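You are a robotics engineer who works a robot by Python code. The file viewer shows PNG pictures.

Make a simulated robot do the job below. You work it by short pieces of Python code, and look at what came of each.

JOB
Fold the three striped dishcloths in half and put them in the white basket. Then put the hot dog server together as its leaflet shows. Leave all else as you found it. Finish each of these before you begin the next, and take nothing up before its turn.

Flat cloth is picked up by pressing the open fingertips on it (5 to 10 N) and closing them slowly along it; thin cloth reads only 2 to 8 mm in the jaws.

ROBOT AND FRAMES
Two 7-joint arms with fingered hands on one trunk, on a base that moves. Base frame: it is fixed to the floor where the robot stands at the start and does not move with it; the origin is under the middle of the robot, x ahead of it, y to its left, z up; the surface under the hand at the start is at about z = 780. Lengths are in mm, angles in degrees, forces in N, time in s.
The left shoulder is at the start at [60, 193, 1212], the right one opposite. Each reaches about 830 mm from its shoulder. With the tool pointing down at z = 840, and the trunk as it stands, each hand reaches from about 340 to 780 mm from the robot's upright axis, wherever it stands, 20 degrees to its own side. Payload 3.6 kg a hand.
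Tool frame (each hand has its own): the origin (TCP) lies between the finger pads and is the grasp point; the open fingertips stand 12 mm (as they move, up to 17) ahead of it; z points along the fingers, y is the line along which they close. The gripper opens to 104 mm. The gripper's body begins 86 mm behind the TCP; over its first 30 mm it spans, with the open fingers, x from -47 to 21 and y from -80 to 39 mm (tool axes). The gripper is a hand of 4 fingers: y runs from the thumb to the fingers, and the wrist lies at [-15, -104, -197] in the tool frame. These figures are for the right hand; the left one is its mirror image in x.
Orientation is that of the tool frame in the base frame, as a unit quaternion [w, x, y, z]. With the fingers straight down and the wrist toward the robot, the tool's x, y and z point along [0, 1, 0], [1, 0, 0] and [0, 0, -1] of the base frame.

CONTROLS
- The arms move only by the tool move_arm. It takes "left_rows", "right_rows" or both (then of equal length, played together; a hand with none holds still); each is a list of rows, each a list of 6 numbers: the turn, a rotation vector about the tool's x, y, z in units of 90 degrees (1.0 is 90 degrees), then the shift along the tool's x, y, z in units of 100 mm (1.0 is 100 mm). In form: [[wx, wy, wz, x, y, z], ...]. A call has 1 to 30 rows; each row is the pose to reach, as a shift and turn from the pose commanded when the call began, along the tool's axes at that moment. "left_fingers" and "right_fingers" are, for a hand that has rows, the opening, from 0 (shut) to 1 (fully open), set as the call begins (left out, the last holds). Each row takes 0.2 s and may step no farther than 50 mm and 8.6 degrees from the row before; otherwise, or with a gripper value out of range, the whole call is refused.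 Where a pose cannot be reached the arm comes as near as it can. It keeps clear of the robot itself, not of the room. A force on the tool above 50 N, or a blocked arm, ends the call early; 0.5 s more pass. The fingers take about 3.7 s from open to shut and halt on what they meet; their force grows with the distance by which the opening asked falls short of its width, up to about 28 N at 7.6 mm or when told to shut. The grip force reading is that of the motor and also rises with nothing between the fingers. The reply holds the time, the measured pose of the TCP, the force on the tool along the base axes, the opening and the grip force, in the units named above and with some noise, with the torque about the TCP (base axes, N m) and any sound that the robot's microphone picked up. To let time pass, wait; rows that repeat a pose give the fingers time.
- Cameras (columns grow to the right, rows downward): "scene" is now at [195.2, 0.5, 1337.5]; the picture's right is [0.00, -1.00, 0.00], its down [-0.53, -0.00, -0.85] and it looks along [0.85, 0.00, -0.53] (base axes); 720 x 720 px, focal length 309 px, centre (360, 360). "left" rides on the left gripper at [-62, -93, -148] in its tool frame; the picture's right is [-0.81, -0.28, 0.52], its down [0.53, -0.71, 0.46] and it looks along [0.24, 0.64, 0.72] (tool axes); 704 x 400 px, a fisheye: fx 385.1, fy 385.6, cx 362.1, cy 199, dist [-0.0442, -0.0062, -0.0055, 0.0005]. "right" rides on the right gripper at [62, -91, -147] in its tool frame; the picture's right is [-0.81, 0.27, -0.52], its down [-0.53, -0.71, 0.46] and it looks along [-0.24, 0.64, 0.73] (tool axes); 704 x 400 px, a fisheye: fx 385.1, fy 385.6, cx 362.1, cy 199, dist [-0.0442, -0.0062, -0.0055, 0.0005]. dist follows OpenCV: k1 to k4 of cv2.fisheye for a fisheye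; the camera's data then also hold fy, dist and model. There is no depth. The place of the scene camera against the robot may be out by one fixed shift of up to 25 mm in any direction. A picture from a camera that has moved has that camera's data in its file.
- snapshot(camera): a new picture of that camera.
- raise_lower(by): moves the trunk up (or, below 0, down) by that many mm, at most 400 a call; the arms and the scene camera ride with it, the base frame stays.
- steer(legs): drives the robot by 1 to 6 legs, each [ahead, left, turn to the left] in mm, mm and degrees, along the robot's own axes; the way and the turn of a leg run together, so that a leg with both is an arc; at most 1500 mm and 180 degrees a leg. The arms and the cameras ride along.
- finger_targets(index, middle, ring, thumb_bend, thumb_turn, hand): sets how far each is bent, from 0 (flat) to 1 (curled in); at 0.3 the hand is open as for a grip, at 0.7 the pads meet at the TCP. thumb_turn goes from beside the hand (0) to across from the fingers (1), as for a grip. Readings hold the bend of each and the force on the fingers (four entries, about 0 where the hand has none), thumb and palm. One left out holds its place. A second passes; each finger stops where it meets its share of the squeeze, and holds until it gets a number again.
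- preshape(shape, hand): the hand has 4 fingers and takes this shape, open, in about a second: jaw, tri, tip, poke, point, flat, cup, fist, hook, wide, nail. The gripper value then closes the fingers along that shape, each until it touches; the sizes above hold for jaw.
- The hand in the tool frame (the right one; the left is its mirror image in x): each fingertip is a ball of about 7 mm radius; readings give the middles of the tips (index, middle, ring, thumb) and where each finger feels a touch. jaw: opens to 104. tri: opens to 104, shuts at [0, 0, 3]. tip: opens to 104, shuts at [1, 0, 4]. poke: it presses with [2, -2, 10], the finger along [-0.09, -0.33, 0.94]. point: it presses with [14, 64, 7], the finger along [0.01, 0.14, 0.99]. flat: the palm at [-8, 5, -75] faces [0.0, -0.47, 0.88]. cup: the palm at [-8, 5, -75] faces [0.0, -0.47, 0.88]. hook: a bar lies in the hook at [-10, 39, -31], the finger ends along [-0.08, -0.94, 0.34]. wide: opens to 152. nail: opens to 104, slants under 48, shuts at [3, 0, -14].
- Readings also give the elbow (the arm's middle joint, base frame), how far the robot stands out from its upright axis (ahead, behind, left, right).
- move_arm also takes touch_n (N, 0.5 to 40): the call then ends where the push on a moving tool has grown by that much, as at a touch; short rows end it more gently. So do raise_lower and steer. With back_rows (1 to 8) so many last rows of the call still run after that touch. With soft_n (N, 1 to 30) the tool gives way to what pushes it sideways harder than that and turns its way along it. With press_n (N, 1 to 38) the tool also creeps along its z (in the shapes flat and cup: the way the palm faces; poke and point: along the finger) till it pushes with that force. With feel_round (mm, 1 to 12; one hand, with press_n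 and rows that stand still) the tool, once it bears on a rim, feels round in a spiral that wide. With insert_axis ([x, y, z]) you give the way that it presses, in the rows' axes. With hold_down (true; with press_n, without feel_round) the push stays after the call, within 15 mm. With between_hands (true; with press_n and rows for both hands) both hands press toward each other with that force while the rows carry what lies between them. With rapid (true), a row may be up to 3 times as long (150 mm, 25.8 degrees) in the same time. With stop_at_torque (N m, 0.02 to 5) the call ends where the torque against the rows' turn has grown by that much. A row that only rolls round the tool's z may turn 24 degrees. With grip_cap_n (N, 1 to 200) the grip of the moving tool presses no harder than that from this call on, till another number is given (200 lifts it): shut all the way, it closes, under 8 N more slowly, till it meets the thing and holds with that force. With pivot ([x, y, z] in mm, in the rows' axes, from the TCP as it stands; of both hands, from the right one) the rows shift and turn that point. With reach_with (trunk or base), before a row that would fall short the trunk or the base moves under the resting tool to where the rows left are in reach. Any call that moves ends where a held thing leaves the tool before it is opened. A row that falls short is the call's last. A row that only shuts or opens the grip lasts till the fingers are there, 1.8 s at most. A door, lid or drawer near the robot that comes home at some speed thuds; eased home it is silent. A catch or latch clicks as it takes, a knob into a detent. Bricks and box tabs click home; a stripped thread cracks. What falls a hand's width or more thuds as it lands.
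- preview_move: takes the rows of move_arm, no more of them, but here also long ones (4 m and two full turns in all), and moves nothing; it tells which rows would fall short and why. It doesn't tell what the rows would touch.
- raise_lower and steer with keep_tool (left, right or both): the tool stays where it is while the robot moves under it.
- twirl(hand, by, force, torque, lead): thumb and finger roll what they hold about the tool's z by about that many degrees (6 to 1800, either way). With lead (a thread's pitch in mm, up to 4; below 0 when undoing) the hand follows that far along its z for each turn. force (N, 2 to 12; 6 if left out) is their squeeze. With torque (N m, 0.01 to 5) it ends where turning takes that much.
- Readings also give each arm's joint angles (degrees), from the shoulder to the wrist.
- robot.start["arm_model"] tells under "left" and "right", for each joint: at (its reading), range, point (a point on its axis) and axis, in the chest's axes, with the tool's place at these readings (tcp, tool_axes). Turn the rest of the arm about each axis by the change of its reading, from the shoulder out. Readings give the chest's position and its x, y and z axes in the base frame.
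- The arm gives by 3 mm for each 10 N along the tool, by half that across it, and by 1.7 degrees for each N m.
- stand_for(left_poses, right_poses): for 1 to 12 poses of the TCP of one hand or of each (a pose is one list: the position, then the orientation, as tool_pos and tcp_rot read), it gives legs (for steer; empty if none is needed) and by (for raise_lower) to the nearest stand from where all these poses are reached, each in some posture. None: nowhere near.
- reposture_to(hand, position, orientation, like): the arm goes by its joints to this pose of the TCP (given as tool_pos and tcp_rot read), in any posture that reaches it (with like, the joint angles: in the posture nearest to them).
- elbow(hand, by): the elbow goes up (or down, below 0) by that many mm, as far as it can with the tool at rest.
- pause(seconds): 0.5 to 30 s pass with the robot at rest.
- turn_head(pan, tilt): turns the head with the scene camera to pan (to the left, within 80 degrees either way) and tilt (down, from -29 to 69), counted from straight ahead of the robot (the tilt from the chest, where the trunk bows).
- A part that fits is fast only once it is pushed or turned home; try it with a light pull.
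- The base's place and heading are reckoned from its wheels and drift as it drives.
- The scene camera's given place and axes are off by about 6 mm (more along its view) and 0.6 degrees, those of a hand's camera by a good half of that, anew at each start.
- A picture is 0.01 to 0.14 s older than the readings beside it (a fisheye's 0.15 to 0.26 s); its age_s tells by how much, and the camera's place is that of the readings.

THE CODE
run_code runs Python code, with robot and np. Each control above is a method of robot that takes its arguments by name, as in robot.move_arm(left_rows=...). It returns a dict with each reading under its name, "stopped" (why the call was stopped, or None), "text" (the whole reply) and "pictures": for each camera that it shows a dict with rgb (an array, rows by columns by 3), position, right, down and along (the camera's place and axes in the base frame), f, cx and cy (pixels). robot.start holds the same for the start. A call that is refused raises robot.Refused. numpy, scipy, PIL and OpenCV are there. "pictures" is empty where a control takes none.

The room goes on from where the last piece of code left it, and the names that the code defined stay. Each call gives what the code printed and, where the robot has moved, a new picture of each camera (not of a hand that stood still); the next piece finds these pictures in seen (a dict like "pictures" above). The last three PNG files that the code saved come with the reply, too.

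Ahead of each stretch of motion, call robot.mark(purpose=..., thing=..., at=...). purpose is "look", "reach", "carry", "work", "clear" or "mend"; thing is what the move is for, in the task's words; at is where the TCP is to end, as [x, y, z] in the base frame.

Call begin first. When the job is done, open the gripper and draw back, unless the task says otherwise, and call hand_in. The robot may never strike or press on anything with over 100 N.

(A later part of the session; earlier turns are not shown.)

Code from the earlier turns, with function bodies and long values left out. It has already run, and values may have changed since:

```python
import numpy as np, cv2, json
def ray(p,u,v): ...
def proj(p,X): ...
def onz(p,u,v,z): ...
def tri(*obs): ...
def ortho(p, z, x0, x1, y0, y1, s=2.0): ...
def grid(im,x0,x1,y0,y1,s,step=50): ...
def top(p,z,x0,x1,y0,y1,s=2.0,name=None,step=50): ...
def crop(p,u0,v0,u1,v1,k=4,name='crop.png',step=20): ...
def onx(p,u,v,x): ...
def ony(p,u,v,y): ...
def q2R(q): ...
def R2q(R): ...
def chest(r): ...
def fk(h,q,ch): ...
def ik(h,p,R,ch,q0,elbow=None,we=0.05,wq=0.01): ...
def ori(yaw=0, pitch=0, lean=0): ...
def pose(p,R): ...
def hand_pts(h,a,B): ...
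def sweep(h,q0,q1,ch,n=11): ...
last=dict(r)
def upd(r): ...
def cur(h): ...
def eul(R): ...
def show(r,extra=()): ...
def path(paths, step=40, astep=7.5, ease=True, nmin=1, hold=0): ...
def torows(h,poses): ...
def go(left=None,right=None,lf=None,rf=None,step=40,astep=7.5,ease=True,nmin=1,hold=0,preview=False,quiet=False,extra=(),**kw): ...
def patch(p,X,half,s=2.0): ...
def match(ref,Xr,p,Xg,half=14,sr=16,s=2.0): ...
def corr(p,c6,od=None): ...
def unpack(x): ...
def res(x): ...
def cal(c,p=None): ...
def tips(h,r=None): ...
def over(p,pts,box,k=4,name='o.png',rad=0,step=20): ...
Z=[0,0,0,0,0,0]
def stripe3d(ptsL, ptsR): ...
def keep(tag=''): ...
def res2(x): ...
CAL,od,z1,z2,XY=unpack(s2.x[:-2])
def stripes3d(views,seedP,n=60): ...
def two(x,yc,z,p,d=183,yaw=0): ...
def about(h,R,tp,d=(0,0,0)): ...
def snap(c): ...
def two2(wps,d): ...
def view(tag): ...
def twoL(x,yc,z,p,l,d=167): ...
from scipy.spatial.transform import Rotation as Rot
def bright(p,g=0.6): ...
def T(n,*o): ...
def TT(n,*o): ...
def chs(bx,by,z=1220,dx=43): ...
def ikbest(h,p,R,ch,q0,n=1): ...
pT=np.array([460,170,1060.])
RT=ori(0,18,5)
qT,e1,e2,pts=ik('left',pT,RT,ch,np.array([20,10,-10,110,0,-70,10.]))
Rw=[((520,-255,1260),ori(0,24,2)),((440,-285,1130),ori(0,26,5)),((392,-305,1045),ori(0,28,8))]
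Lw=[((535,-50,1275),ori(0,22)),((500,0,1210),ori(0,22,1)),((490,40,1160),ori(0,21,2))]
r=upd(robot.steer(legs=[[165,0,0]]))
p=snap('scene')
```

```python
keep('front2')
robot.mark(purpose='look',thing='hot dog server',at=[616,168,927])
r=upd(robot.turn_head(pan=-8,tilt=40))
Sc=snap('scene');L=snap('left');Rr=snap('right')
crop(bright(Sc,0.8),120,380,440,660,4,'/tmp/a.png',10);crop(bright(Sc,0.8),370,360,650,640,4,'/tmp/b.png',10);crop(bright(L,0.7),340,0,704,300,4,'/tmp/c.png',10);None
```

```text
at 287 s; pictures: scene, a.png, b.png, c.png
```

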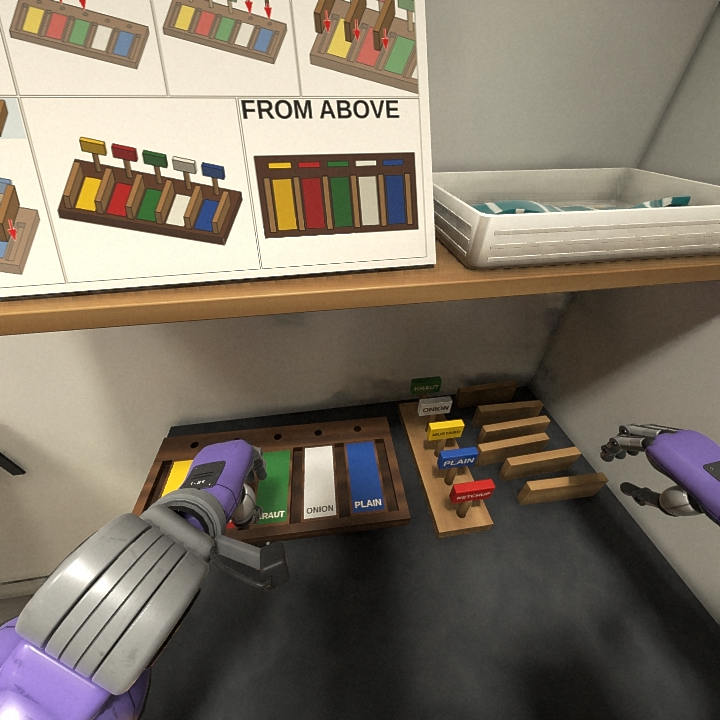

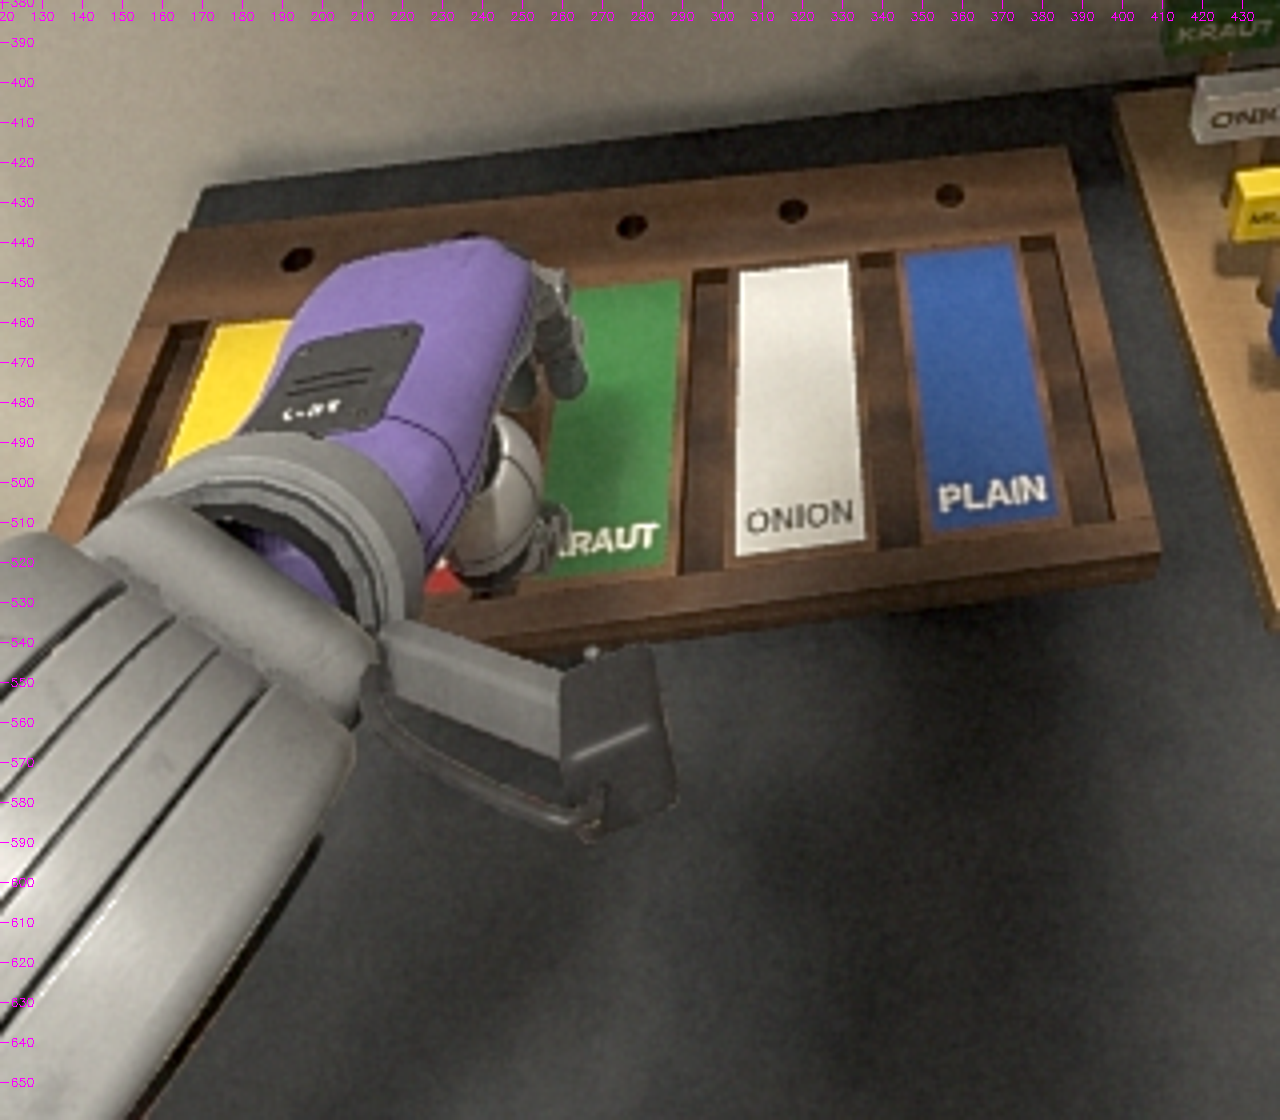

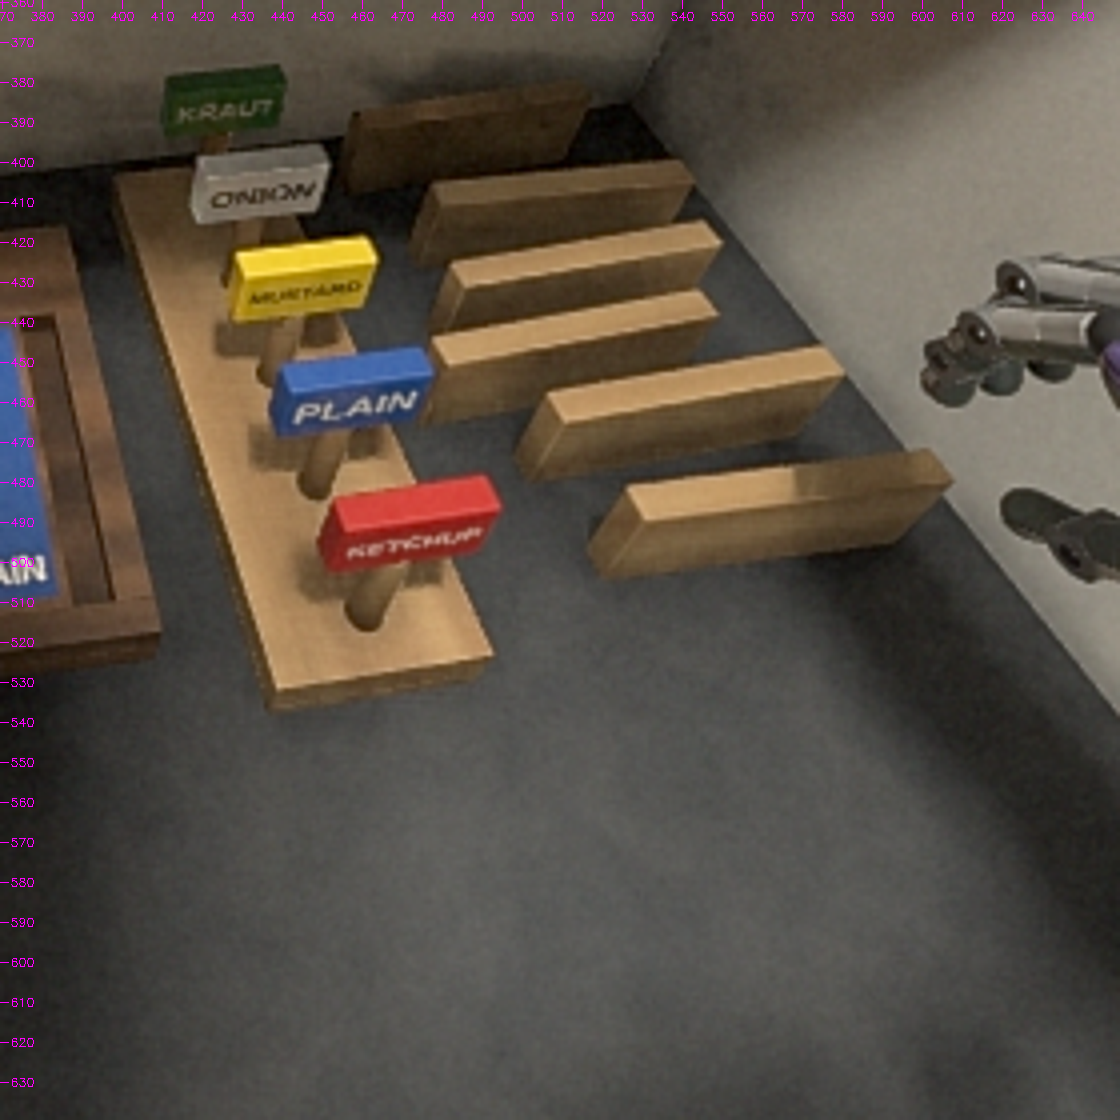

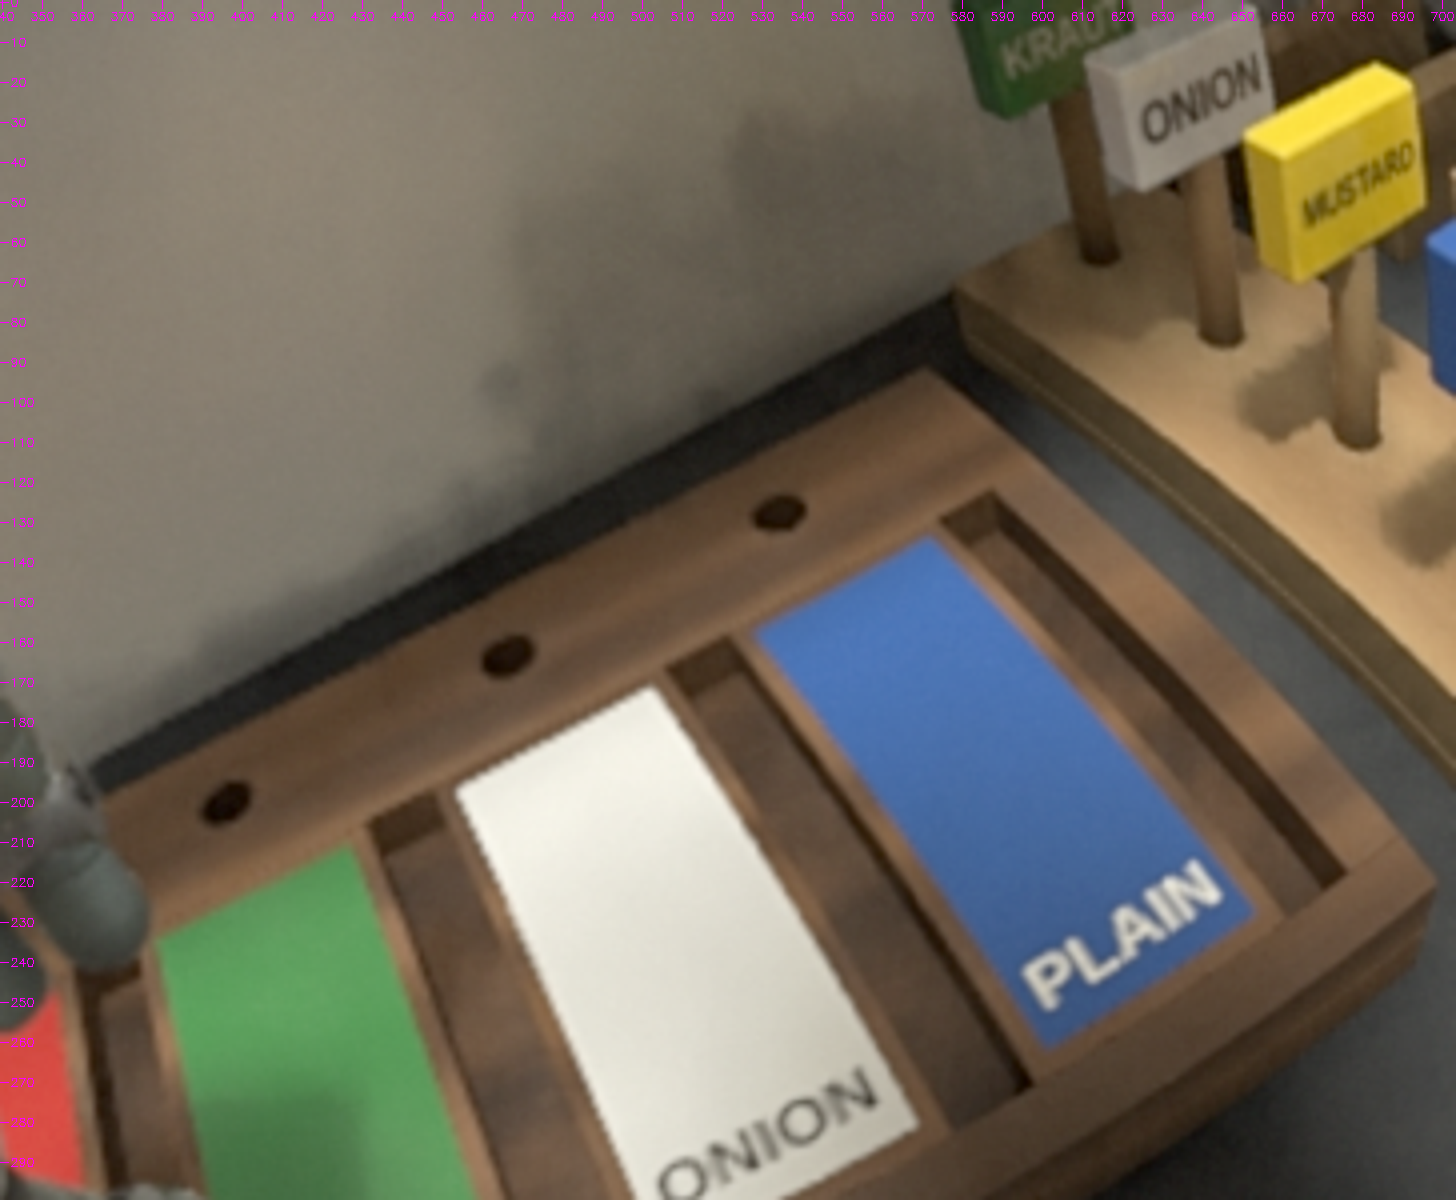

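```python
W0=dict(scene=Sc,left=L,right=Rr)
crop(bright(Rr,0.7),0,0,260,280,5,'/tmp/a.png',10)
T('h3',(Sc,277.3,435.8),(L,395.7,199.8));T('h4',(Sc,317.5,431.8),(L,465.8,162.8));T('h5',(Sc,356.7,427.9),(L,533.8,127.0))
print('h1',onz(Sc,193.7,443.8,805))
T('back right',(Sc,386,415.5),(L,571,90.5));T('front right',(Sc,409.3,517),(L,698,219.5))
T('s6 back right',(Sc,382.7,437.8),(L,587.7,121.8));T('s6 back left',(Sc,374,438.7),(L,573.7,129));T('s6 front right',(Sc,397.5,509.3),(L,676,217.7));T('s6 front left',(Sc,387,510.3),(L,660,228.5))
T('s5 back right',(Sc,342.7,442),(L,521.5,157.7));T('s5 back left',(Sc,333.7,443),(L,505.3,166));T('s5 front right',(Sc,349.7,515.7),(L,597.3,270.7));T('s5 front left',(Sc,338.7,517),(L,577,282.5))
T('M top front left',(Sc,430.5,428.7),(L,659,38));T('M top back left',(Sc,428,422),(L,650.7,32));T('M top front right',(Sc,463.7,424.3),(L,692,20.5));T('M bot front left',(Sc,428,439.8),(L,663.5,69.7))
print('floor of slot',onz(L,588.5,131,795),onz(L,588.5,131,793))
```

```text
h3 [792.6 167.4 811.6] [0. 0.]
h4 [788.2  88.1 814. ] [0. 0.]
h5 [785.    9.2 814.8] [0.1 0.1]
h1 [803.6 329.9 805. ]
back right [807.  -56.2 815.1] [0.1 0.1]
front right [600.4 -48.1 813.9] [0.1 0.1]
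s6 back right [753.7 -38.1 814.1] [0.5 0.5]
s6 back left [754.3 -20.6 814.3] [0.2 0.2]
s6 front right [614.3 -32.4 814.7] [0.5 0.5]
s6 front left [616.  -15.4 813.5] [0.3 0.3]
s5 back right [756.7  40.7 813.5] [0.4 0.4]
s5 back left [756.9  58.3 813.9] [0.2 0.2]
s5 front right [617.6  45.5 812.1] [0.2 0.2]
s5 front left [617.8  63.1 813.2] [0.3 0.3]
M top front left [ 700.3 -103.7  900.3] [0.1 0.1]
M top back left [ 712.  -103.8  902. ] [1.1 1.1]
M top front right [ 700.6 -163.   899.7] [0.2 0.2]
M bot front left [ 699.4 -103.7  870. ] [0. 0.]
floor of slot [761.3 -42.1 795. ] [763.3 -43.4 793. ]
at 287 s; pictures: a.png
```

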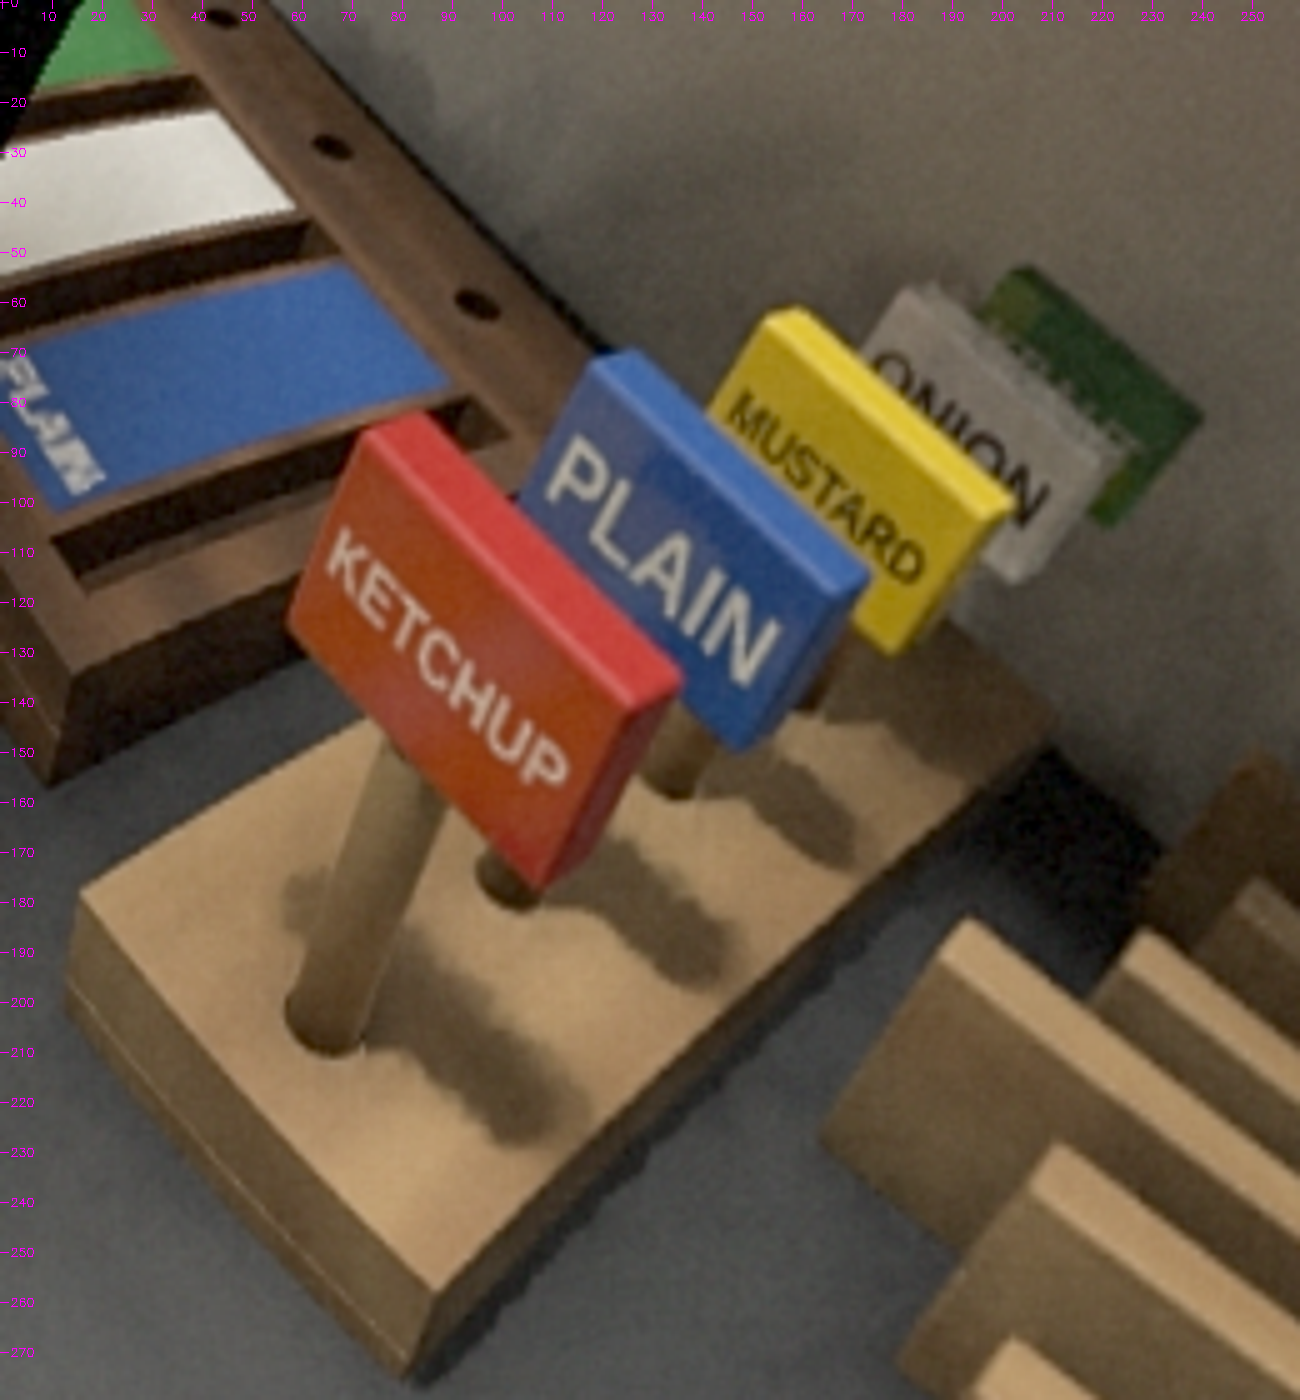

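```python
obs={
'h3':dict(scene=(277.3,435.8),left=(395.7,199.8),right=(44.3,3)),
'h4':dict(scene=(317.5,431.8),left=(465.8,162.8),right=(65.8,28.7)),
'h5':dict(scene=(356.7,427.9),left=(533.8,127.0),right=(94.8,60.2)),
'fr':dict(scene=(409.3,517),left=(698,219.5),right=(14,134.3)),
'frb':dict(scene=(407.7,524),left=(693,240),right=(9,157)),
's6fl':dict(scene=(387,510.3),left=(660,228.5),right=(9.5,106.5)),
's6fr':dict(scene=(397.5,509.3),left=(676,217.7),right=(17,117.7)),
's6bl':dict(scene=(374,438.7),left=(573.7,129),right=(94.5,78)),
's6br':dict(scene=(382.7,437.8),left=(587.7,121.8),right=(101.5,86.5)),
'Mtfl':dict(scene=(430.5,428.7),left=(659,38),right=(152.3,62.5)),
'Mtfr':dict(scene=(463.7,424.3),left=(692,20.5),right=(196,103.3)),
'Mbfr':dict(scene=(459.7,435.7),left=(695.7,49.5),right=(178,131)),
'Ktfl':dict(scene=(455,491.5),right=(72,85.7)),
'Ktfr':dict(scene=(494.7,486),right=(125,141.5)),
'Ktbl':dict(scene=(451.5,483.5),right=(83.3,81.5)),
'Ktbr':dict(scene=(490.7,478),right=(136.3,135)),
'Kbfl':dict(scene=(451.5,502),right=(56.7,124.5)),
'Kbfr':dict(scene=(488.7,496.7),right=(107.3,177.3)),
'rackfr':dict(scene=(492.7,523),right=(87,257.5)),
'rackfl':dict(scene=(438.3,531.7),right=(15.5,177.7)),
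'rackfrb':dict(scene=(487.7,528.7),right=(82,276)),
}
for k,o in obs.items():
    s=k+' all '+str(tri(*[(W0[c],*o[c]) for c in o]))
    if len(o)==3: s+=' LR '+str(tri(*[(W0[c],*o[c]) for c in ('left','right')]))
    print(s)
print(CAL)
```

```text
h3 all (array([795.1, 167.9, 809.1]), array([0.5, 0.3, 0.3])) LR (array([795.7, 168. , 809. ]), array([0.1, 0.1]))
h4 all (array([791.7,  88. , 809.9]), array([0.4, 1.1, 0.8])) LR (array([791.8,  87.9, 809.9]), array([0.9, 0.9]))
h5 all (array([788.8,   8.1, 810.1]), array([0.7, 1.3, 0.9])) LR (array([788.7,   7.7, 810.3]), array([1., 1.]))
fr all (array([602.3, -50.4, 808.5]), array([1.1, 1.1, 0.7])) LR (array([601.9, -51.2, 808.8]), array([0.6, 0.6]))
frb all (array([602.1, -50.4, 782.3]), array([1.1, 0.9, 0.4])) LR (array([601.9, -51.1, 782.6]), array([0.2, 0.2]))
s6fl all (array([618.1, -17. , 808.6]), array([1. , 0.9, 0.4])) LR (array([617.7, -17.7, 808.9]), array([0.2, 0.2]))
s6fr all (array([616.8, -34.7, 809. ]), array([1.3, 1.1, 0.4])) LR (array([616.3, -35.6, 809.4]), array([0., 0.]))
s6bl all (array([758.3, -22.3, 809.6]), array([1.1, 0.9, 0.4])) LR (array([758.3, -23. , 809.9]), array([0.4, 0.4]))
s6br all (array([756.5, -39.4, 810.2]), array([0.9, 1.1, 0.8])) LR (array([755.8, -40. , 810.5]), array([0.8, 0.8]))
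Mtfl all (array([ 702.4, -105.7,  897.7]), array([0.8, 1.1, 0.6])) LR (array([ 702.5, -106.1,  897.8]), array([0.7, 0.7]))
Mtfr all (array([ 701.9, -164.7,  897.4]), array([0.6, 1.2, 1.2])) LR (array([ 701.5, -164.9,  897.5]), array([1.1, 1.1]))
Mbfr all (array([ 701.6, -165.1,  866. ]), array([1.4, 1.8, 1.3])) LR (array([ 701.1, -165.9,  866.3]), array([1.4, 1.4]))
Ktfl all (array([ 592.6, -104.2,  895.3]), array([0.4, 0.4]))
Ktfr all (array([ 591.1, -163.7,  895.6]), array([0.7, 0.7]))
Ktbl all (array([ 605. , -104. ,  895.5]), array([0., 0.]))
Ktbr all (array([ 603.7, -164. ,  896. ]), array([0.3, 0.3]))
Kbfl all (array([ 591.9, -105.2,  863.3]), array([0.6, 0.6]))
Kbfr all (array([ 590.8, -163.7,  864.1]), array([0.4, 0.4]))
rackfr all (array([ 574. , -179.2,  805.6]), array([0.1, 0.1]))
rackfl all (array([575.1, -88.8, 805.3]), array([0.1, 0.1]))
rackfrb all (array([ 576.3, -179.8,  778.6]), array([0.5, 0.5]))
{'scene': array([-1.2,  0.4, -3. , -0.4,  0.3,  0.1, 13.7,  9.8,  2.6]), 'left': array([ 0.5, -0. ,  1.6, -0.4, -0.6, -0.6]), 'right': array([-1. ,  2.7, -8.8, -0. ,  0. ,  0.1])}
at 287 s; pictures: none, as the robot has not moved
```

```python
ch=chest(last)
HOLE={5:np.array([788.8,8.1]),4:np.array([791.8,88.0]),3:np.array([795.0,167.9]),2:np.array([798.1,247.9]),1:np.array([801.2,327.8])}
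ZS=808.5
q0=np.array(last['left_joint angles'])
for lean in (15,22):
  RS=ori(-1,3,lean);print('lean',lean)
  for n,p in [('K',(598,-136,887)),('Kup',(598,-136,932)),('Kr',(818,-138,887)),('Kr up',(818,-138,930)),('h1',(801,326,925)),('h3',(795,166,925)),('h5',(789,6,890))]:
    q,e1,e2,pts=ikbest('left',p,RS,ch,q0);print(' L',n,np.round(q),round(e1,1),round(e2,1),'elb',np.round(pts[3]),'j6',np.round(pts[5]))
print('shelf',tri((Sc,0,319),(Sc,0,319)) if False else '')
# shelf front lower edge and bracket
print(onx(Sc,360,297,632),onx(Sc,100,326,632))
print('bracket L',onx(L,97,87,877),onx(L,60,37,877),'R',onx(Rr,492,92,877),onx(Rr,530,55,877))
```

```text
lean 15
 L K [ 42. -15. -58. 102. -20. -91.  59.] 0.0 0.0 elb [369. 158. 933.] j6 [ 485.  -70. 1068.]
 L Kup [ 46. -17. -57. 106. -19. -99.  58.] 0.0 0.0 elb [386. 144. 945.] j6 [ 485.  -70. 1113.]
 L Kr [ 73. -22. -38.  50.  -4. -63.  52.] 0.0 0.0 elb [ 493.  124. 1043.] j6 [ 705.  -72. 1068.]
 L Kr up [ 76. -22. -37.  55.  -2. -69.  51.] 0.0 0.0 elb [ 500.  124. 1053.] j6 [ 705.  -72. 1111.]
 L h1 [ 54.  32.  -8.  94.  42. -76.  15.] 0.0 0.0 elb [423. 422. 992.] j6 [ 688.  392. 1106.]
 L h3 [ 57.  18. -22. 100.  24. -81.  33.] 0.0 0.0 elb [452. 346. 972.] j6 [ 682.  232. 1106.]
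 L h5 [ 59.  -1. -35.  88.   6. -77.  43.] 0.0 0.0 elb [464. 240. 968.] j6 [ 676.   72. 1071.]
lean 22
 L K [ 39. -12. -56. 106. -18. -85.  61.] 0.0 0.0 elb [355. 172. 923.] j6 [ 485.  -48. 1059.]
 L Kup [ 43. -15. -55. 110. -16. -93.  59.] 0.0 0.0 elb [373. 158. 934.] j6 [ 485.  -48. 1104.]
 L Kr [ 70. -20. -36.  55.  -0. -59.  52.] 0.0 0.0 elb [ 487.  137. 1026.] j6 [ 705.  -50. 1059.]
 L Kr up [ 72. -20. -35.  60.   1. -66.  51.] 0.0 0.0 elb [ 495.  137. 1035.] j6 [ 705.  -50. 1102.]
 L h1 [ 52.  30.  -3.  91.  47. -75.  13.] 0.0 0.0 elb [421. 417. 986.] j6 [ 688.  414. 1097.]
 L h3 [ 55.  19. -19. 100.  30. -77.  32.] 0.0 0.0 elb [442. 351. 967.] j6 [ 682.  254. 1097.]
 L h5 [ 57.   1. -32.  90.  11. -72.  44.] 0.0 0.0 elb [454. 249. 960.] j6 [ 676.   94. 1062.]
shelf 
[ 632.    27.6 1195.9] [ 632.   232.6 1187.6]
bracket L [ 877.   383.3 1087.7] [ 877.   381.1 1172.6] R [ 877.  -400.7 1097. ] [ 877.  -400.  1172.6]
at 287 s; pictures: none, as the robot has not moved
```

```python
RS=ori(-1.4,3,18)
robot.mark(purpose='reach',thing='KETCHUP sign',at=[598,-135,925])
wp=[((606,40,945),ori(-0.5,7,12)),((598,-115,940),RS),((598,-135,925),RS)]
go(left=wp,step=36,preview=True)
r=go(left=wp,step=36,lf=0.28,extra=('fingertips',))
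```

```text
10 rows: every row is in reach
left fingertips at the last pose, as now bent (base frame): [[620.0, -142.0, 925.0], [620.0, -126.0, 919.0], [621.0, -109.0, 918.0], [574.0, -136.0, 922.0]]
t 289.0 stopped None | base [207.4, 69.1, -0.4] chest [245.9, 69.4, 1218.1] out [460.0, 260.0, 260.0, 440.0]
  left [598.6, -135.1, 925.0] ypl [-1.1  3.1 18. ] F [0.0, -0.2, 0.1] w 29.4 g 0.0 elb [453.0, 195.0, 968.0] q [60, -7, -68, 107, -2, -99, 78]
      fingertips [[-6.3, 21.6, 4.3], [10.6, 22.1, 4.5], [28.5, 21.6, -0.1], [0.1, -23.9, 2.3]]
  right [557.2, -306.6, 952.2] ypl [-0.1 27.9  7.8] F [-0.1, -0.2, -0.2] w 25.8 g 0.0 elb [97.0, -280.0, 995.0] q [-18, 27, 41, 142, 44, -46, -4]
      fingertips [[6.0, 20.1, 3.7], [-11.5, 19.3, 4.2], [-25.9, 21.0, 1.1], [0.4, -21.4, 2.6]]
  * left joints allow a turn about the tool's z of [250.0, -30.0]
at 289 s; pictures: scene, left
```

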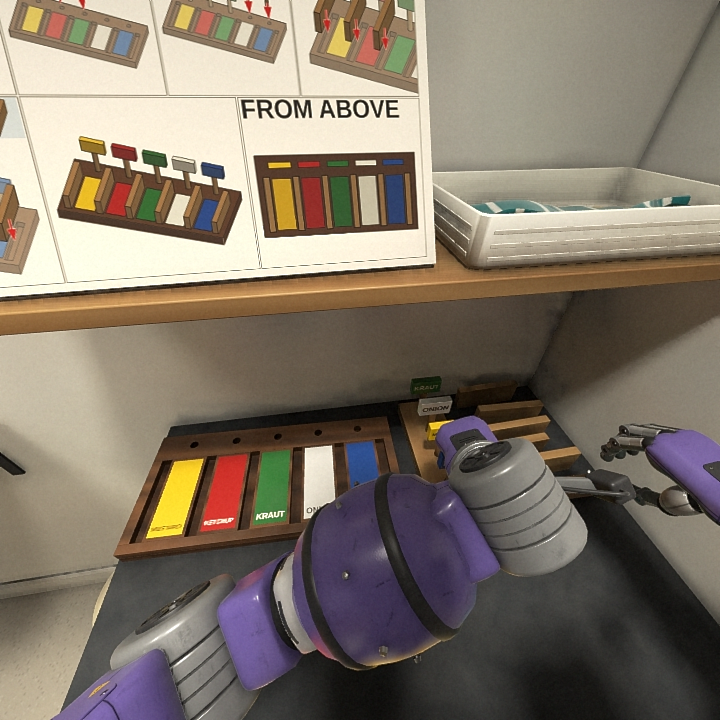

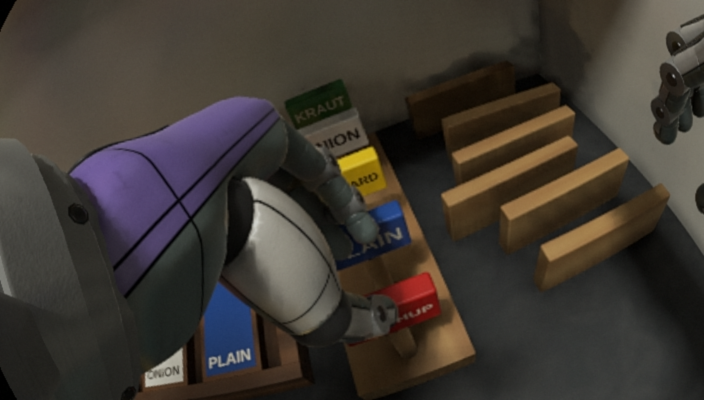

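```python
L=snap('left');Rr=snap('right');Sc=snap('scene');W1=dict(left=L,right=Rr,scene=Sc)
def boxpts(c,yaw,dx,dy,z0,z1):
    Rz=Rot.from_euler('z',yaw,degrees=True).as_matrix()
    return [np.array([c[0],c[1],0])+Rz@np.array([sx*dx/2,sy*dy/2,0])+np.array([0,0,z]) for z in (z0,z1) for sx in (-1,1) for sy in (-1,1)]
pts=boxpts((598.1,-134),-1.4,12,60,864,896)+boxpts((653.1,-134.6),-1,12,60,864,896)
over(bright(L,0.8),pts+list(tips('left')),(320,180,480,370),5,'/tmp/a.png',step=10)
over(bright(Rr,0.8),pts+list(tips('left')),(20,0,220,200),5,'/tmp/b.png',step=10);None
```

```text
at 289 s; pictures: a.png, b.png
```

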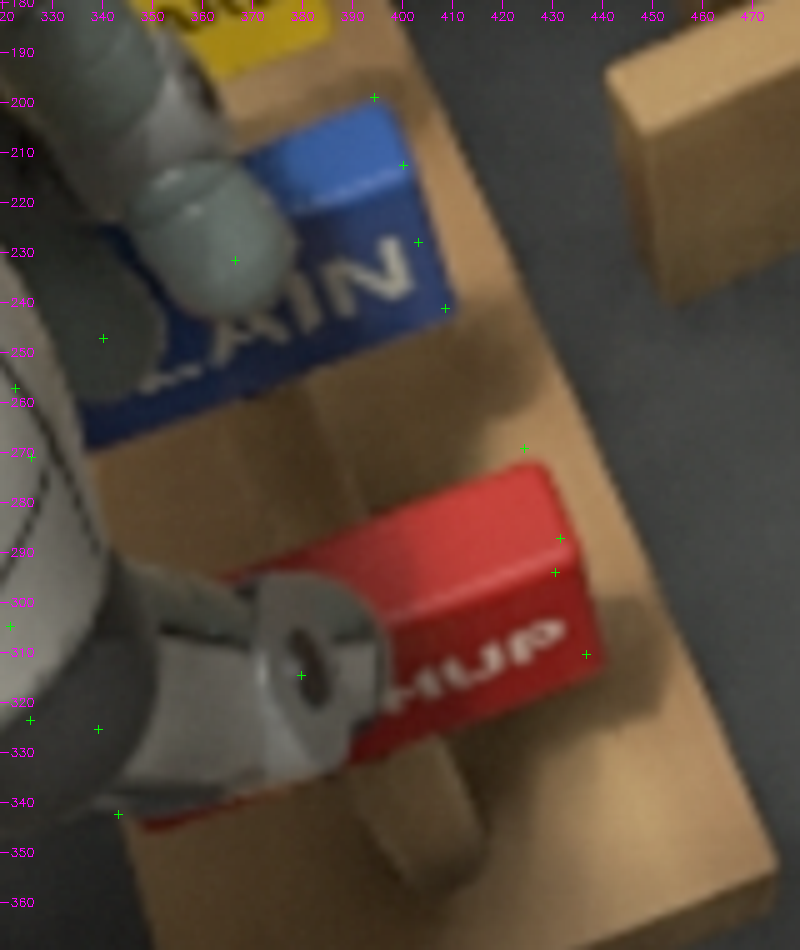

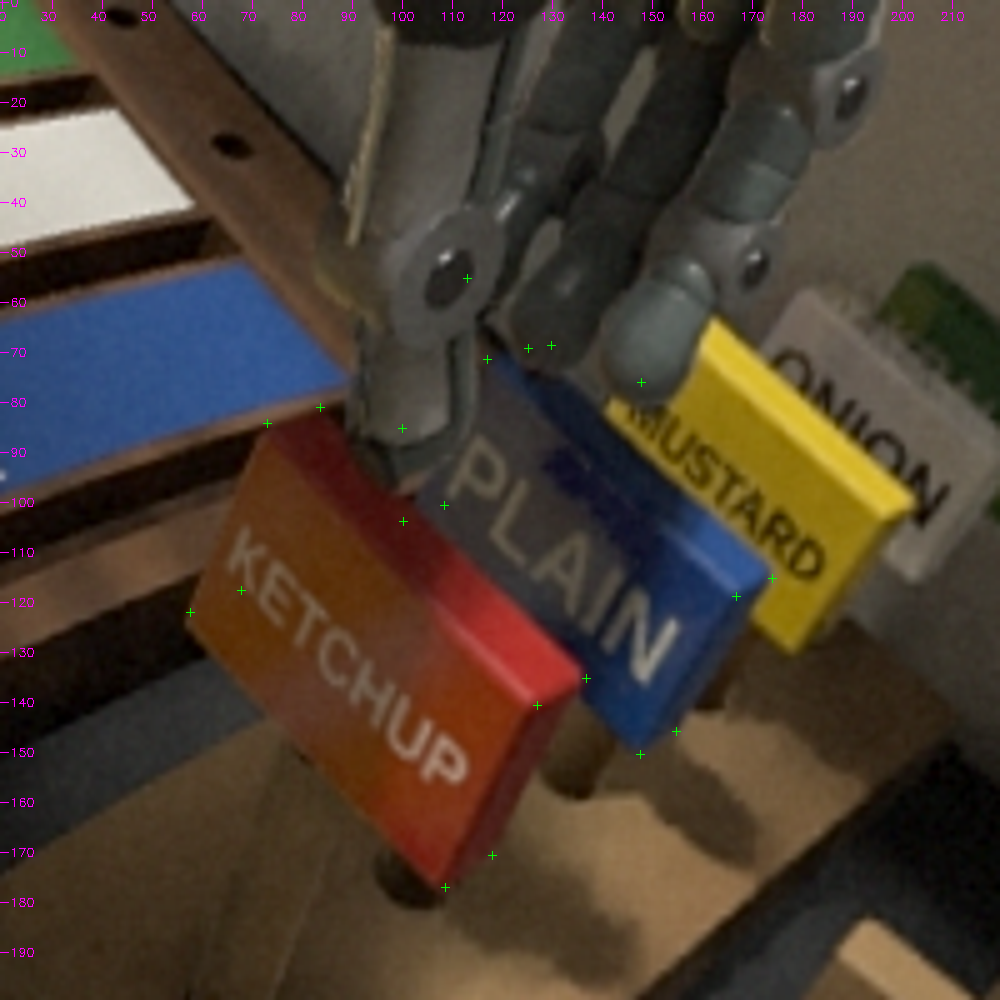

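```python
robot.mark(purpose='reach',thing='KETCHUP sign',at=[597.5,-136,886])
r=go(left=[((597.5,-136,886),RS)],step=14,quiet=True);print(r['stopped'],r['left_force'])
r=upd(robot.move_arm(left_rows=[Z],left_fingers=0,grip_cap_n=200));show(r,('fingertips','finger forces','moment','bend'))
L=snap('left');Rr=snap('right')
pts=boxpts((598.1,-134),-1.4,12,60,864,896)
over(bright(L,0.8),pts+list(tips('left')),(300,160,480,370),5,'/tmp/a.png',step=10)
over(bright(Rr,0.8),pts+list(tips('left')),(20,30,220,230),5,'/tmp/b.png',step=10);None
```

```text
None [0.1, -0.3, 0.0]
t 292.0 stopped None | base [207.4, 69.1, -0.4] chest [245.9, 69.4, 1218.3] out [440.0, 260.0, 260.0, 440.0]
  left [597.2, -135.8, 886.4] ypl [-1.8  3.1 18. ] F [0.3, -0.1, 0.2] w 5.9 g 27.6 elb [478.0, 219.0, 983.0] q [66, -2, -78, 104, 3, -92, 89]
      fingertips [[-8.2, 11.0, 4.1], [12.0, 7.3, 4.0], [28.1, 4.8, 0.6], [-1.6, -12.7, 2.4]]
      finger forces [17.1, 7.3, 3.6, 0.0, 28.2, 0.0]
      moment [0.07, 0.07, 0.01]
      bend [0.67, 0.7, 0.71, 0.66, 1.0]
  right [557.2, -306.7, 952.2] ypl [-0.  27.9  7.8] F [0.0, -0.5, -0.2] w 25.8 g 0.2 elb [97.0, -280.0, 995.0] q [-18, 27, 41, 142, 44, -46, -4]
      fingertips [[6.0, 20.1, 3.7], [-11.5, 19.3, 4.2], [-25.9, 21.0, 1.1], [0.4, -21.4, 2.6]]
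      finger forces [0.0, 0.0, 0.1, 0.0, 0.0, 0.0]
      moment [0.05, -0.03, 0.07]
      bend [0.6, 0.6, 0.6, 0.6, 1.0]
  * left_mean force [0.35, -0.23, 0.27]
  * left_touch [[-9.3, 6.6, 4.5], [10.8, 2.5, 3.2], [26.5, 1.2, 0.0], [-0.8, -8.1, 3.2]]
  * right_mean force [-0.04, -0.45, -0.23]
  * left joints allow a turn about the tool's z of [90.0, -40.0]
at 292 s; pictures: scene, left, a.png, b.png
```

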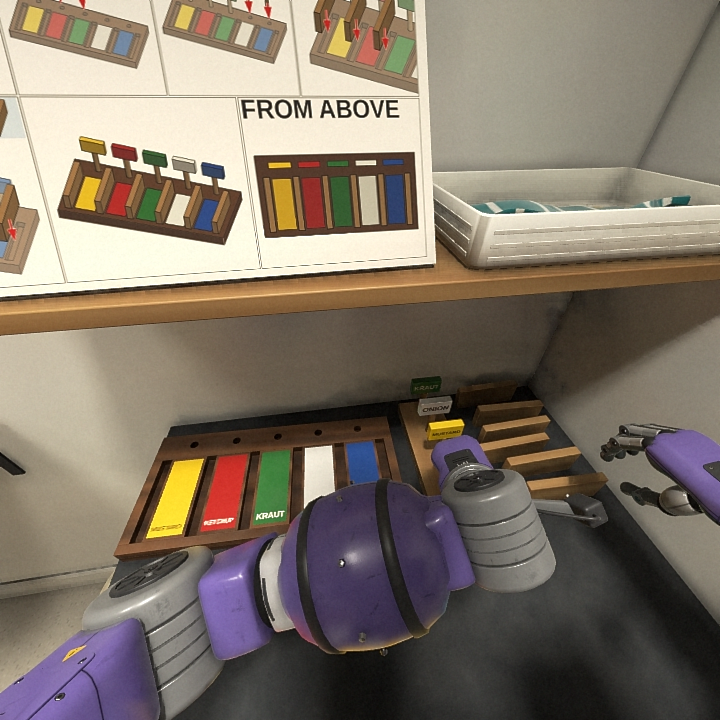

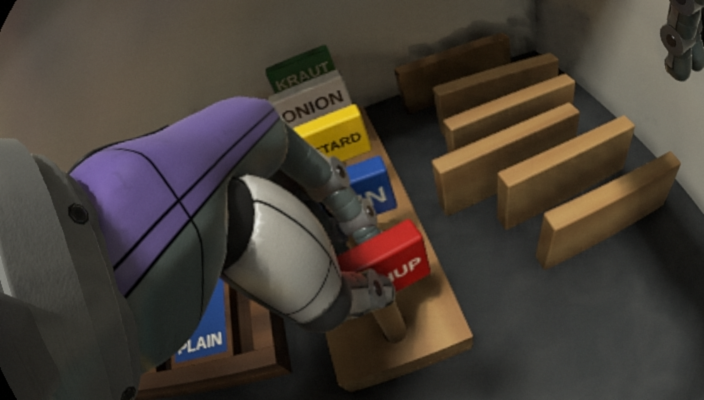

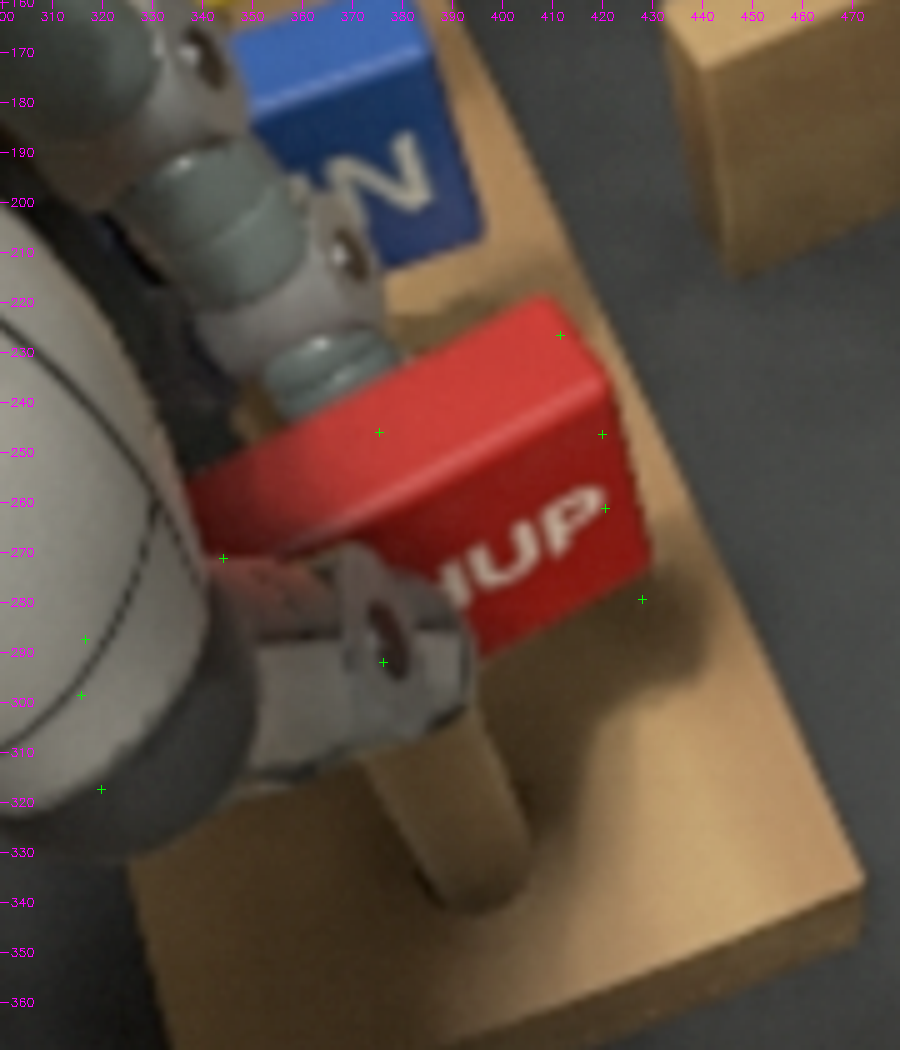

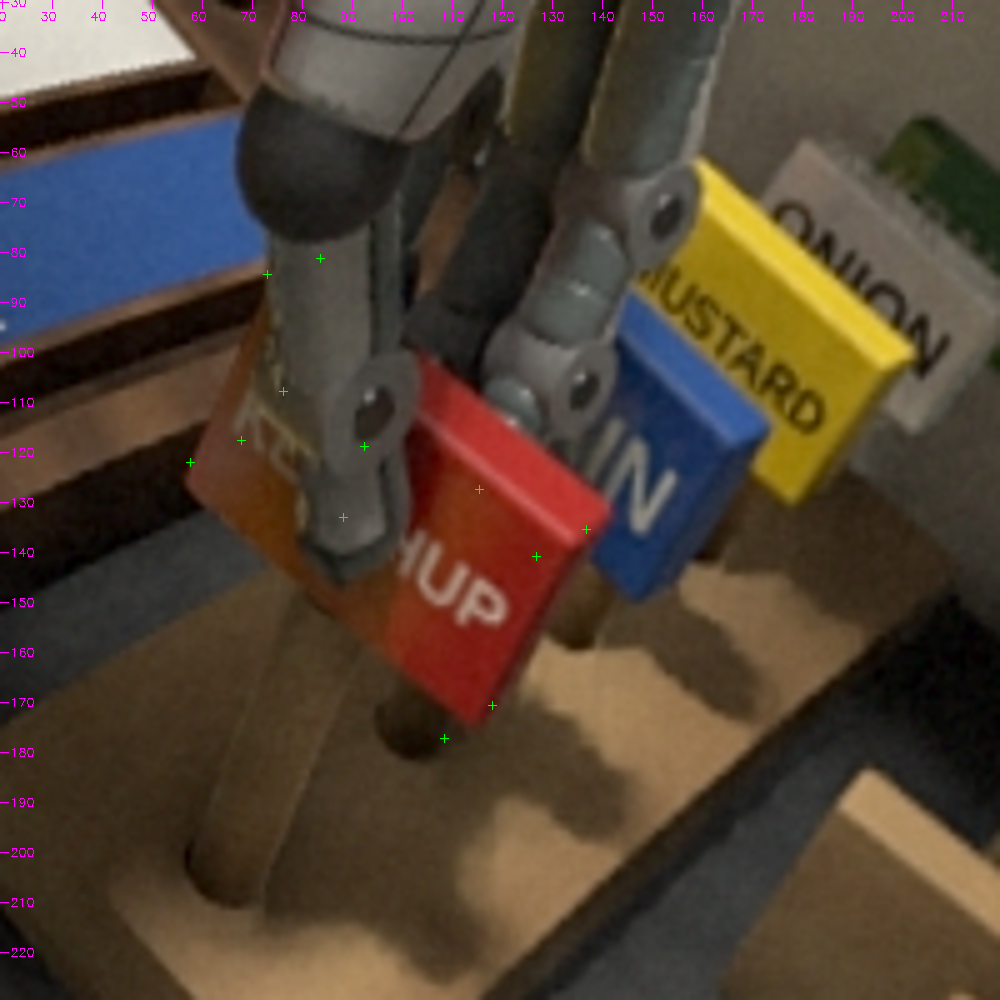

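```python
robot.mark(purpose='carry',thing='KETCHUP sign',at=[597,-136,931])
r=go(left=[((597.3,-136,931),RS)],step=10,extra=('finger forces','moment','touch'))
L=snap('left');Rr=snap('right');Sc=snap('scene')
crop(bright(L,0.8),320,200,460,370,6,'/tmp/a.png',10)
crop(bright(Rr,0.8),40,10,200,220,5,'/tmp/b.png',10);None
```

```text
t 293.7 stopped None | base [207.4, 69.1, -0.4] chest [246.1, 69.4, 1217.7] out [440.0, 260.0, 260.0, 440.0]
  left [597.0, -135.8, 931.0] ypl [-1.3  2.8 18. ] F [0.0, -0.1, -0.2] w 4.8 g 28.1 elb [520.0, 217.0, 1031.0] q [79, -2, -81, 108, 14, -97, 98]
      finger forces [17.4, 8.3, 3.5, 0.0, 29.4, 0.0]
      moment [0.0, -0.01, 0.01]
      touch [[-8.8, 5.6, 3.8], [8.3, 3.6, 5.1], [27.7, 1.0, 0.9], [-1.9, -9.3, 2.7]]
  right [557.1, -306.6, 952.0] ypl [-0.1 27.8  7.7] F [-0.2, -0.2, -0.1] w 25.8 g 0.1 elb [97.0, -281.0, 995.0] q [-18, 27, 41, 142, 44, -46, -4]
      finger forces [0.0, 0.1, 0.0, 0.1, 0.0, 0.0]
      moment [0.02, -0.04, 0.03]
      touch None
  * left_touch [[-8.8, 5.6, 3.8], [8.3, 3.6, 5.1], [27.7, 1.0, 0.9], [-1.9, -9.3, 2.7]]
  * left joints allow a turn about the tool's z of [90.0, -80.0]
at 294 s; pictures: scene, left, a.png, b.png
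```

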